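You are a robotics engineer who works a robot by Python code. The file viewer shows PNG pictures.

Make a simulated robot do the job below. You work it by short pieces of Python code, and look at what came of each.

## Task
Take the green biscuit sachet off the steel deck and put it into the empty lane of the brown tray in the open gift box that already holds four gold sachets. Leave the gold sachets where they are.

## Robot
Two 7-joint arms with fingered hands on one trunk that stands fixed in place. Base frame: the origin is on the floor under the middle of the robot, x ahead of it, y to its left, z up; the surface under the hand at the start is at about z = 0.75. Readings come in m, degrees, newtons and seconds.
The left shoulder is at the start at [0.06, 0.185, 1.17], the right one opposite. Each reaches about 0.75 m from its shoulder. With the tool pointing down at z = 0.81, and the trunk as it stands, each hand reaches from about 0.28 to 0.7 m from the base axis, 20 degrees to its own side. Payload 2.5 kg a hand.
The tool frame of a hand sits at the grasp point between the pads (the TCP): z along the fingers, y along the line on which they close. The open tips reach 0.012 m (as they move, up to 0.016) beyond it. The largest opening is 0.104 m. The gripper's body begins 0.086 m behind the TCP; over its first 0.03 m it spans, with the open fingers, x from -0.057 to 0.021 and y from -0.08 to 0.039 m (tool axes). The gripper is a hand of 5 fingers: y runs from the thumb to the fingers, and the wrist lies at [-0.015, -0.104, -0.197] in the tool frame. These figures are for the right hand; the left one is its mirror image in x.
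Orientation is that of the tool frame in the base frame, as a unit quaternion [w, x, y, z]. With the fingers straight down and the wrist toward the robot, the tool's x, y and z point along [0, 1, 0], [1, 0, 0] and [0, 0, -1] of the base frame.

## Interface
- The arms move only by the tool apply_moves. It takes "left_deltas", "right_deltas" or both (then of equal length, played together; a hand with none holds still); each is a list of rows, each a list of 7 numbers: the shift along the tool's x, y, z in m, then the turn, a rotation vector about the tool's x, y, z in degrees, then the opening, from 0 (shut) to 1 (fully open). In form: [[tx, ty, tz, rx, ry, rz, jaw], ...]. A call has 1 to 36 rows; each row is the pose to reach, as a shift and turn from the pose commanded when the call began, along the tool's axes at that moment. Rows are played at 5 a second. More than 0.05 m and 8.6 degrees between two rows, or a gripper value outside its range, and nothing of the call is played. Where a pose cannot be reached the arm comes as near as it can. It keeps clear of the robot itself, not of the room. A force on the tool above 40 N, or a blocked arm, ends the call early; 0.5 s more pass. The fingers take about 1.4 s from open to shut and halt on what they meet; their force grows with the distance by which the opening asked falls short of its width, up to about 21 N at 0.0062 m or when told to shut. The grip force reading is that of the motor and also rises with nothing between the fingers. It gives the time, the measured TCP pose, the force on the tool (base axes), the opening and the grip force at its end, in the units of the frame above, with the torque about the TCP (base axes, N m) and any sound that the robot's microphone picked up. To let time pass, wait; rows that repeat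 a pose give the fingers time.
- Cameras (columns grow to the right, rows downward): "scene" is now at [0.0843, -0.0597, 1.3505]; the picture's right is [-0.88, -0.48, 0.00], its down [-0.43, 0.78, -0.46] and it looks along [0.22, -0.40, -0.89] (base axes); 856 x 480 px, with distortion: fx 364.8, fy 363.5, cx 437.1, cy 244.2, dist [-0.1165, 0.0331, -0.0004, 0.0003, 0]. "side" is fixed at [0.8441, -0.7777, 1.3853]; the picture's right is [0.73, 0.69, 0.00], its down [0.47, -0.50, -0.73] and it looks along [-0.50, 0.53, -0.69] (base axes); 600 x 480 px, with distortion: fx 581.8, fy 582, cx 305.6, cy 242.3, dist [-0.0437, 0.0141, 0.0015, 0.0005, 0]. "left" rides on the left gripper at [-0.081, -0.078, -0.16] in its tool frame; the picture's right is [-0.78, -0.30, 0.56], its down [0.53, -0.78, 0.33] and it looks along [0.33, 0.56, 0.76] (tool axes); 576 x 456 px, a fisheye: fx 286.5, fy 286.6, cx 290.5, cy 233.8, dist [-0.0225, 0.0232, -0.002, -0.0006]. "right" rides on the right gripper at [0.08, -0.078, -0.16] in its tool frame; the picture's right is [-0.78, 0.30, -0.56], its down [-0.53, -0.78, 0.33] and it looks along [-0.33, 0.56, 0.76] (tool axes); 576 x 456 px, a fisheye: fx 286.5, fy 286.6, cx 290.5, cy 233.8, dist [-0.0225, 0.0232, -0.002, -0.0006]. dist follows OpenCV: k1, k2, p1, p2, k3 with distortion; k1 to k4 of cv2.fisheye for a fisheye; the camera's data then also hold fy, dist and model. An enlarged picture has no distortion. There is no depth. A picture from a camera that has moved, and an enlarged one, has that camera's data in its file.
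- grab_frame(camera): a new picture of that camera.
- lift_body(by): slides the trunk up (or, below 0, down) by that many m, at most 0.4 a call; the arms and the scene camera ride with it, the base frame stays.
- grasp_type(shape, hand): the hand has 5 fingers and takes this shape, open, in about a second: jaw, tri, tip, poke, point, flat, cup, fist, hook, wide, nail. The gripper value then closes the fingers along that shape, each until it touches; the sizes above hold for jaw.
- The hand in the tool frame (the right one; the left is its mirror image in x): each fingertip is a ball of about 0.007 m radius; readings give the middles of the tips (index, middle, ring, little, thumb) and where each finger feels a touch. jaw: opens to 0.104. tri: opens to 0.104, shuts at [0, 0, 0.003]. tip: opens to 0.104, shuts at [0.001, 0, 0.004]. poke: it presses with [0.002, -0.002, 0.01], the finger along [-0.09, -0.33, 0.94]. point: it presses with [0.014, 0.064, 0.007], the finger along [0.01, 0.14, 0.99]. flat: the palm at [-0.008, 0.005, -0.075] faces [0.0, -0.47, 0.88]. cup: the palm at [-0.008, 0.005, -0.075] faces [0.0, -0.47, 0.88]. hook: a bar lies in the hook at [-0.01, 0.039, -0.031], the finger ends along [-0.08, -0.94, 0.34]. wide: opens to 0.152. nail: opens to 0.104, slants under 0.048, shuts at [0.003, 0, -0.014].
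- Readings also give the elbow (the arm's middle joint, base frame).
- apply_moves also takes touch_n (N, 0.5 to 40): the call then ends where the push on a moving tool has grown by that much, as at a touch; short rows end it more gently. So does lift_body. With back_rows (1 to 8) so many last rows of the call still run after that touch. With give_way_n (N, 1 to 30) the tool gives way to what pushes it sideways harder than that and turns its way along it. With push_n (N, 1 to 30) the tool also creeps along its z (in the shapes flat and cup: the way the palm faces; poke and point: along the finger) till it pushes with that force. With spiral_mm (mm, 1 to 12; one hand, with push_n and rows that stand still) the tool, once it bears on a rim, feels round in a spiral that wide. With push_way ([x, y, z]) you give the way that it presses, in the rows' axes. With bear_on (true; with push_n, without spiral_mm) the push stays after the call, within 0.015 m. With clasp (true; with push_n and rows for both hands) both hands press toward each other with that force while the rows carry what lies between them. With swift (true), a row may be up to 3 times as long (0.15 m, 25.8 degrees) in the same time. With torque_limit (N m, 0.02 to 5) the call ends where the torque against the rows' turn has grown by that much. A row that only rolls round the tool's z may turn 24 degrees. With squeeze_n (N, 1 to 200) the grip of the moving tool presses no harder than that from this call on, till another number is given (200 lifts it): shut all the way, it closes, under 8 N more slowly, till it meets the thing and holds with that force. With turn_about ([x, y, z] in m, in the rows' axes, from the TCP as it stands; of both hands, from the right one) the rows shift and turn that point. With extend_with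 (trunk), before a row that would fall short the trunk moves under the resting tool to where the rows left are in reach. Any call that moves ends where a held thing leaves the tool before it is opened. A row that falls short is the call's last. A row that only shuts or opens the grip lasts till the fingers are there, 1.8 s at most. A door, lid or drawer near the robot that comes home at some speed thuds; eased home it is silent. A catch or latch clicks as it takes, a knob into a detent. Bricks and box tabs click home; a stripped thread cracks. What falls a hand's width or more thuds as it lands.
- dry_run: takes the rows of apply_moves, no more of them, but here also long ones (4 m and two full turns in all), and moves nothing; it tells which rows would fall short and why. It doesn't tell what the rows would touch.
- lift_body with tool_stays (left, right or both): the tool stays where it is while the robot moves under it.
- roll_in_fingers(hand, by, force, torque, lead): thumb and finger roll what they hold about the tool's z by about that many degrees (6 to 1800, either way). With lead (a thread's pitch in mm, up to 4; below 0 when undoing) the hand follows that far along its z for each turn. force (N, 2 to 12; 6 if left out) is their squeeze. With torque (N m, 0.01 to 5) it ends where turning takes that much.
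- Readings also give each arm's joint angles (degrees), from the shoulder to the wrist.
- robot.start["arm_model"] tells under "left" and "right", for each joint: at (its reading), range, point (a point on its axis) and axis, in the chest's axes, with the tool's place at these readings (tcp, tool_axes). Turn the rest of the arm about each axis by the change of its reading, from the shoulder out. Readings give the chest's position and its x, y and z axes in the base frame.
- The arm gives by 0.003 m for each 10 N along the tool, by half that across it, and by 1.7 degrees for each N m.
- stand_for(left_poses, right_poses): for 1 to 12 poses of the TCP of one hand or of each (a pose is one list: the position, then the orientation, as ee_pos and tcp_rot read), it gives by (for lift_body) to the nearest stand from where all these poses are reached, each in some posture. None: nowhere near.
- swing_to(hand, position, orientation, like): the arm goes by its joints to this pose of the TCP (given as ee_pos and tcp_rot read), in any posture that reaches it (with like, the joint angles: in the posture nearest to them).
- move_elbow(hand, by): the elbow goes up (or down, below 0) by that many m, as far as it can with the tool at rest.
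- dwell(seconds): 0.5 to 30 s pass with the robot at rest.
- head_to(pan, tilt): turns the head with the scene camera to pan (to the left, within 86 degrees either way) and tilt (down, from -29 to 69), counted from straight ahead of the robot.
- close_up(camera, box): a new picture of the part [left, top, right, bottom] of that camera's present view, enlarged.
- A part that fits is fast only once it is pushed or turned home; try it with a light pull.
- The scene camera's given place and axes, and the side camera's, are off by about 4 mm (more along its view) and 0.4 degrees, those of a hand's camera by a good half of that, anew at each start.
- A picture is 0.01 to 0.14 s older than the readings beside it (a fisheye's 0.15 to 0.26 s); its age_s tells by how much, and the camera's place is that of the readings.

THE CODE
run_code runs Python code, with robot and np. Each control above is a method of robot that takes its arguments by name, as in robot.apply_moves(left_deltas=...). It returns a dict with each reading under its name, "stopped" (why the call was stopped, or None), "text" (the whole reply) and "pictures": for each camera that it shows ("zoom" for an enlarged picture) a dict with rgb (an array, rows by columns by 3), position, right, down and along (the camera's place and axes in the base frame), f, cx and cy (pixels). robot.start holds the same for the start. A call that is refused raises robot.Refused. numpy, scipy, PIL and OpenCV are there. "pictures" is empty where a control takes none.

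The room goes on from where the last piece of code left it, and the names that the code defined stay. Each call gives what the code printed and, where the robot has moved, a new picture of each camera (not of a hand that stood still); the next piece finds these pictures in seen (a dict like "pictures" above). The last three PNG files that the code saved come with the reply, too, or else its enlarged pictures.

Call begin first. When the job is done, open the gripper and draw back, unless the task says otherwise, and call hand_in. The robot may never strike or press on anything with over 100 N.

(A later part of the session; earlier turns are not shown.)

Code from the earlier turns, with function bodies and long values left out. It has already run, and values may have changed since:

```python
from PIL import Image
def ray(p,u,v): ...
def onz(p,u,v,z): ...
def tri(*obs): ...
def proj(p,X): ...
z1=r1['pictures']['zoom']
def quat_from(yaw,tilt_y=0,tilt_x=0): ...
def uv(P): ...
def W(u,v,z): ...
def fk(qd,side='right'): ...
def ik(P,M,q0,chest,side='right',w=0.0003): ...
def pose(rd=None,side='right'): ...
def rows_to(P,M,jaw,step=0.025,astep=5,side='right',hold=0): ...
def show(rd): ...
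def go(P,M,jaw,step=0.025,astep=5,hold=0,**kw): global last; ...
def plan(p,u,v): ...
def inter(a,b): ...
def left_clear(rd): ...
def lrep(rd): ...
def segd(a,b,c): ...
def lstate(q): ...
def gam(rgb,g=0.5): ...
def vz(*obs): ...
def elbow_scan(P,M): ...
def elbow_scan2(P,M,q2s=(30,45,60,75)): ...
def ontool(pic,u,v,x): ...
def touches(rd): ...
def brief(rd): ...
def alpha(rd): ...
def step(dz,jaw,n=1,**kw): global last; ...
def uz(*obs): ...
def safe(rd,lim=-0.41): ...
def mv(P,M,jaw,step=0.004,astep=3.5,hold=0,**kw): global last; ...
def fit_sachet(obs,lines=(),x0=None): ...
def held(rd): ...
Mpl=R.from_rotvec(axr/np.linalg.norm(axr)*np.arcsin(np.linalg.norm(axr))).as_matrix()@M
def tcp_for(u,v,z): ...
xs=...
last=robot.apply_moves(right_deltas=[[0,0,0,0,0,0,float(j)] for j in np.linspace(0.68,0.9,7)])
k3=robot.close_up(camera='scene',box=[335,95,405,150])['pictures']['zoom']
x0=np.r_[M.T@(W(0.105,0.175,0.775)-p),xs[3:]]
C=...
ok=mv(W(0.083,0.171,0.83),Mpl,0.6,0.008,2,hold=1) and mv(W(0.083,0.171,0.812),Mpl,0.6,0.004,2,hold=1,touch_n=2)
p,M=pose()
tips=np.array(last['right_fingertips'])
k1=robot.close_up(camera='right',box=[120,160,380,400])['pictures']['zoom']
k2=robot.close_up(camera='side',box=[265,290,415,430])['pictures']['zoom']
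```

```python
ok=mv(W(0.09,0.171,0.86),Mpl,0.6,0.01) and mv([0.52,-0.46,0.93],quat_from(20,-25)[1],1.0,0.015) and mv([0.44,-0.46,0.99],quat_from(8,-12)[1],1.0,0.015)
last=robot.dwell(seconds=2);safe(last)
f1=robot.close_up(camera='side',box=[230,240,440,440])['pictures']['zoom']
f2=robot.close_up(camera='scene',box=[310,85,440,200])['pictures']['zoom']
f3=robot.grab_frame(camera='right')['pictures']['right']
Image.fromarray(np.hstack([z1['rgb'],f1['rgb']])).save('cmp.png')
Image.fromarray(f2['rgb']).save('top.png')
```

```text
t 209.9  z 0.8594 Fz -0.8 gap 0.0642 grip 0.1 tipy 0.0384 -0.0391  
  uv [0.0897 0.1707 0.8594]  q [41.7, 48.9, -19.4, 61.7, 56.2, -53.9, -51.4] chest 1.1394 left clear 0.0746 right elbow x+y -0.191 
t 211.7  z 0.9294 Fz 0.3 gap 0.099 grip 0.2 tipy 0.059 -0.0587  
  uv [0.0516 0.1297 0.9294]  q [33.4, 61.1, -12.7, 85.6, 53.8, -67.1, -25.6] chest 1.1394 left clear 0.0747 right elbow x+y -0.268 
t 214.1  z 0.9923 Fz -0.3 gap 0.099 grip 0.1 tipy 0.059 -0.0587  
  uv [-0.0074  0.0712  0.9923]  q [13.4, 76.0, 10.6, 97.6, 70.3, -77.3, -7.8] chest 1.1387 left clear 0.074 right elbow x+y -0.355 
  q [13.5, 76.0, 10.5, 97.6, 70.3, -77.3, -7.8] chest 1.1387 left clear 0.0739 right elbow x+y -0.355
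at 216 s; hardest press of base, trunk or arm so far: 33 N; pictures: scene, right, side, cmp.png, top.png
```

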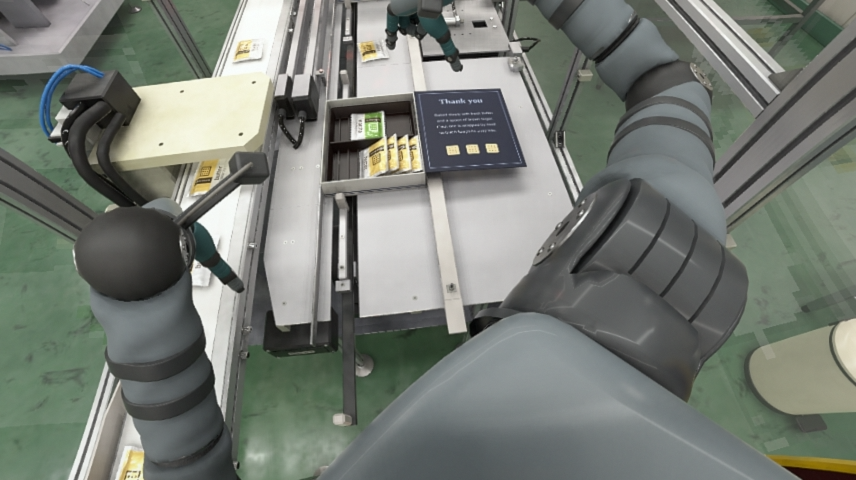

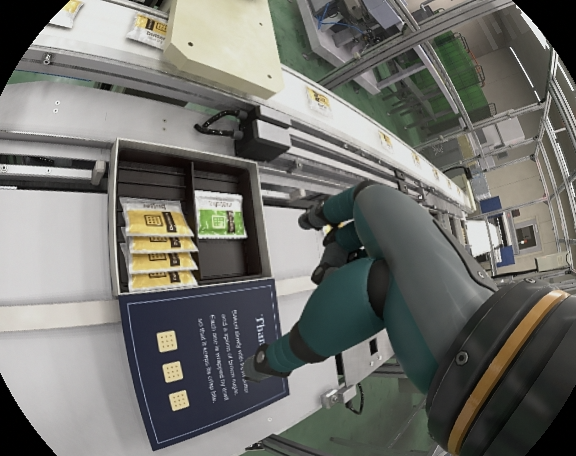

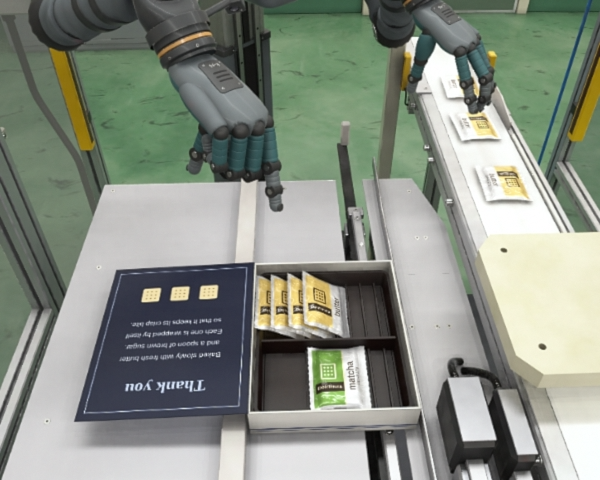

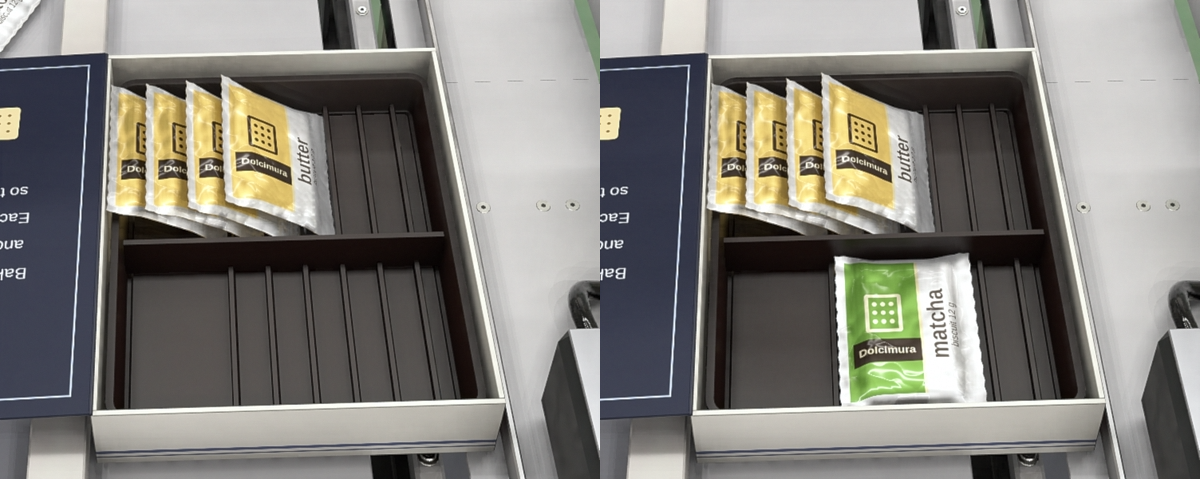

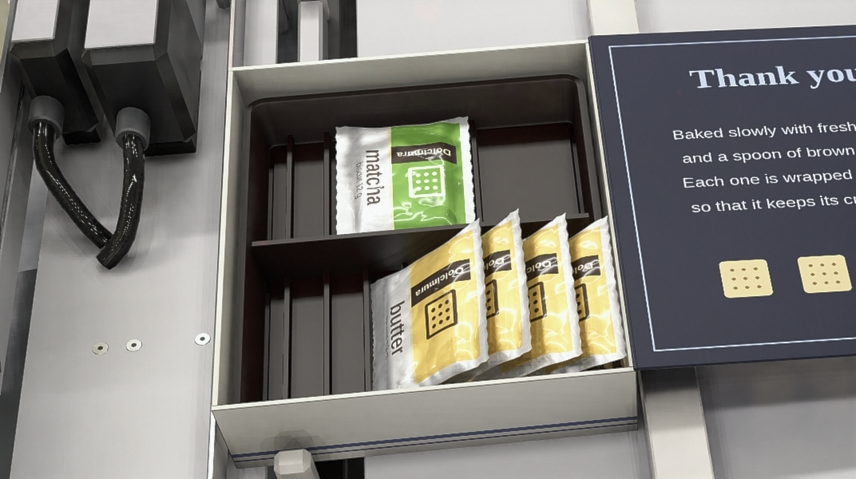

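Request:
hand_in()

```text
Handed in.
```

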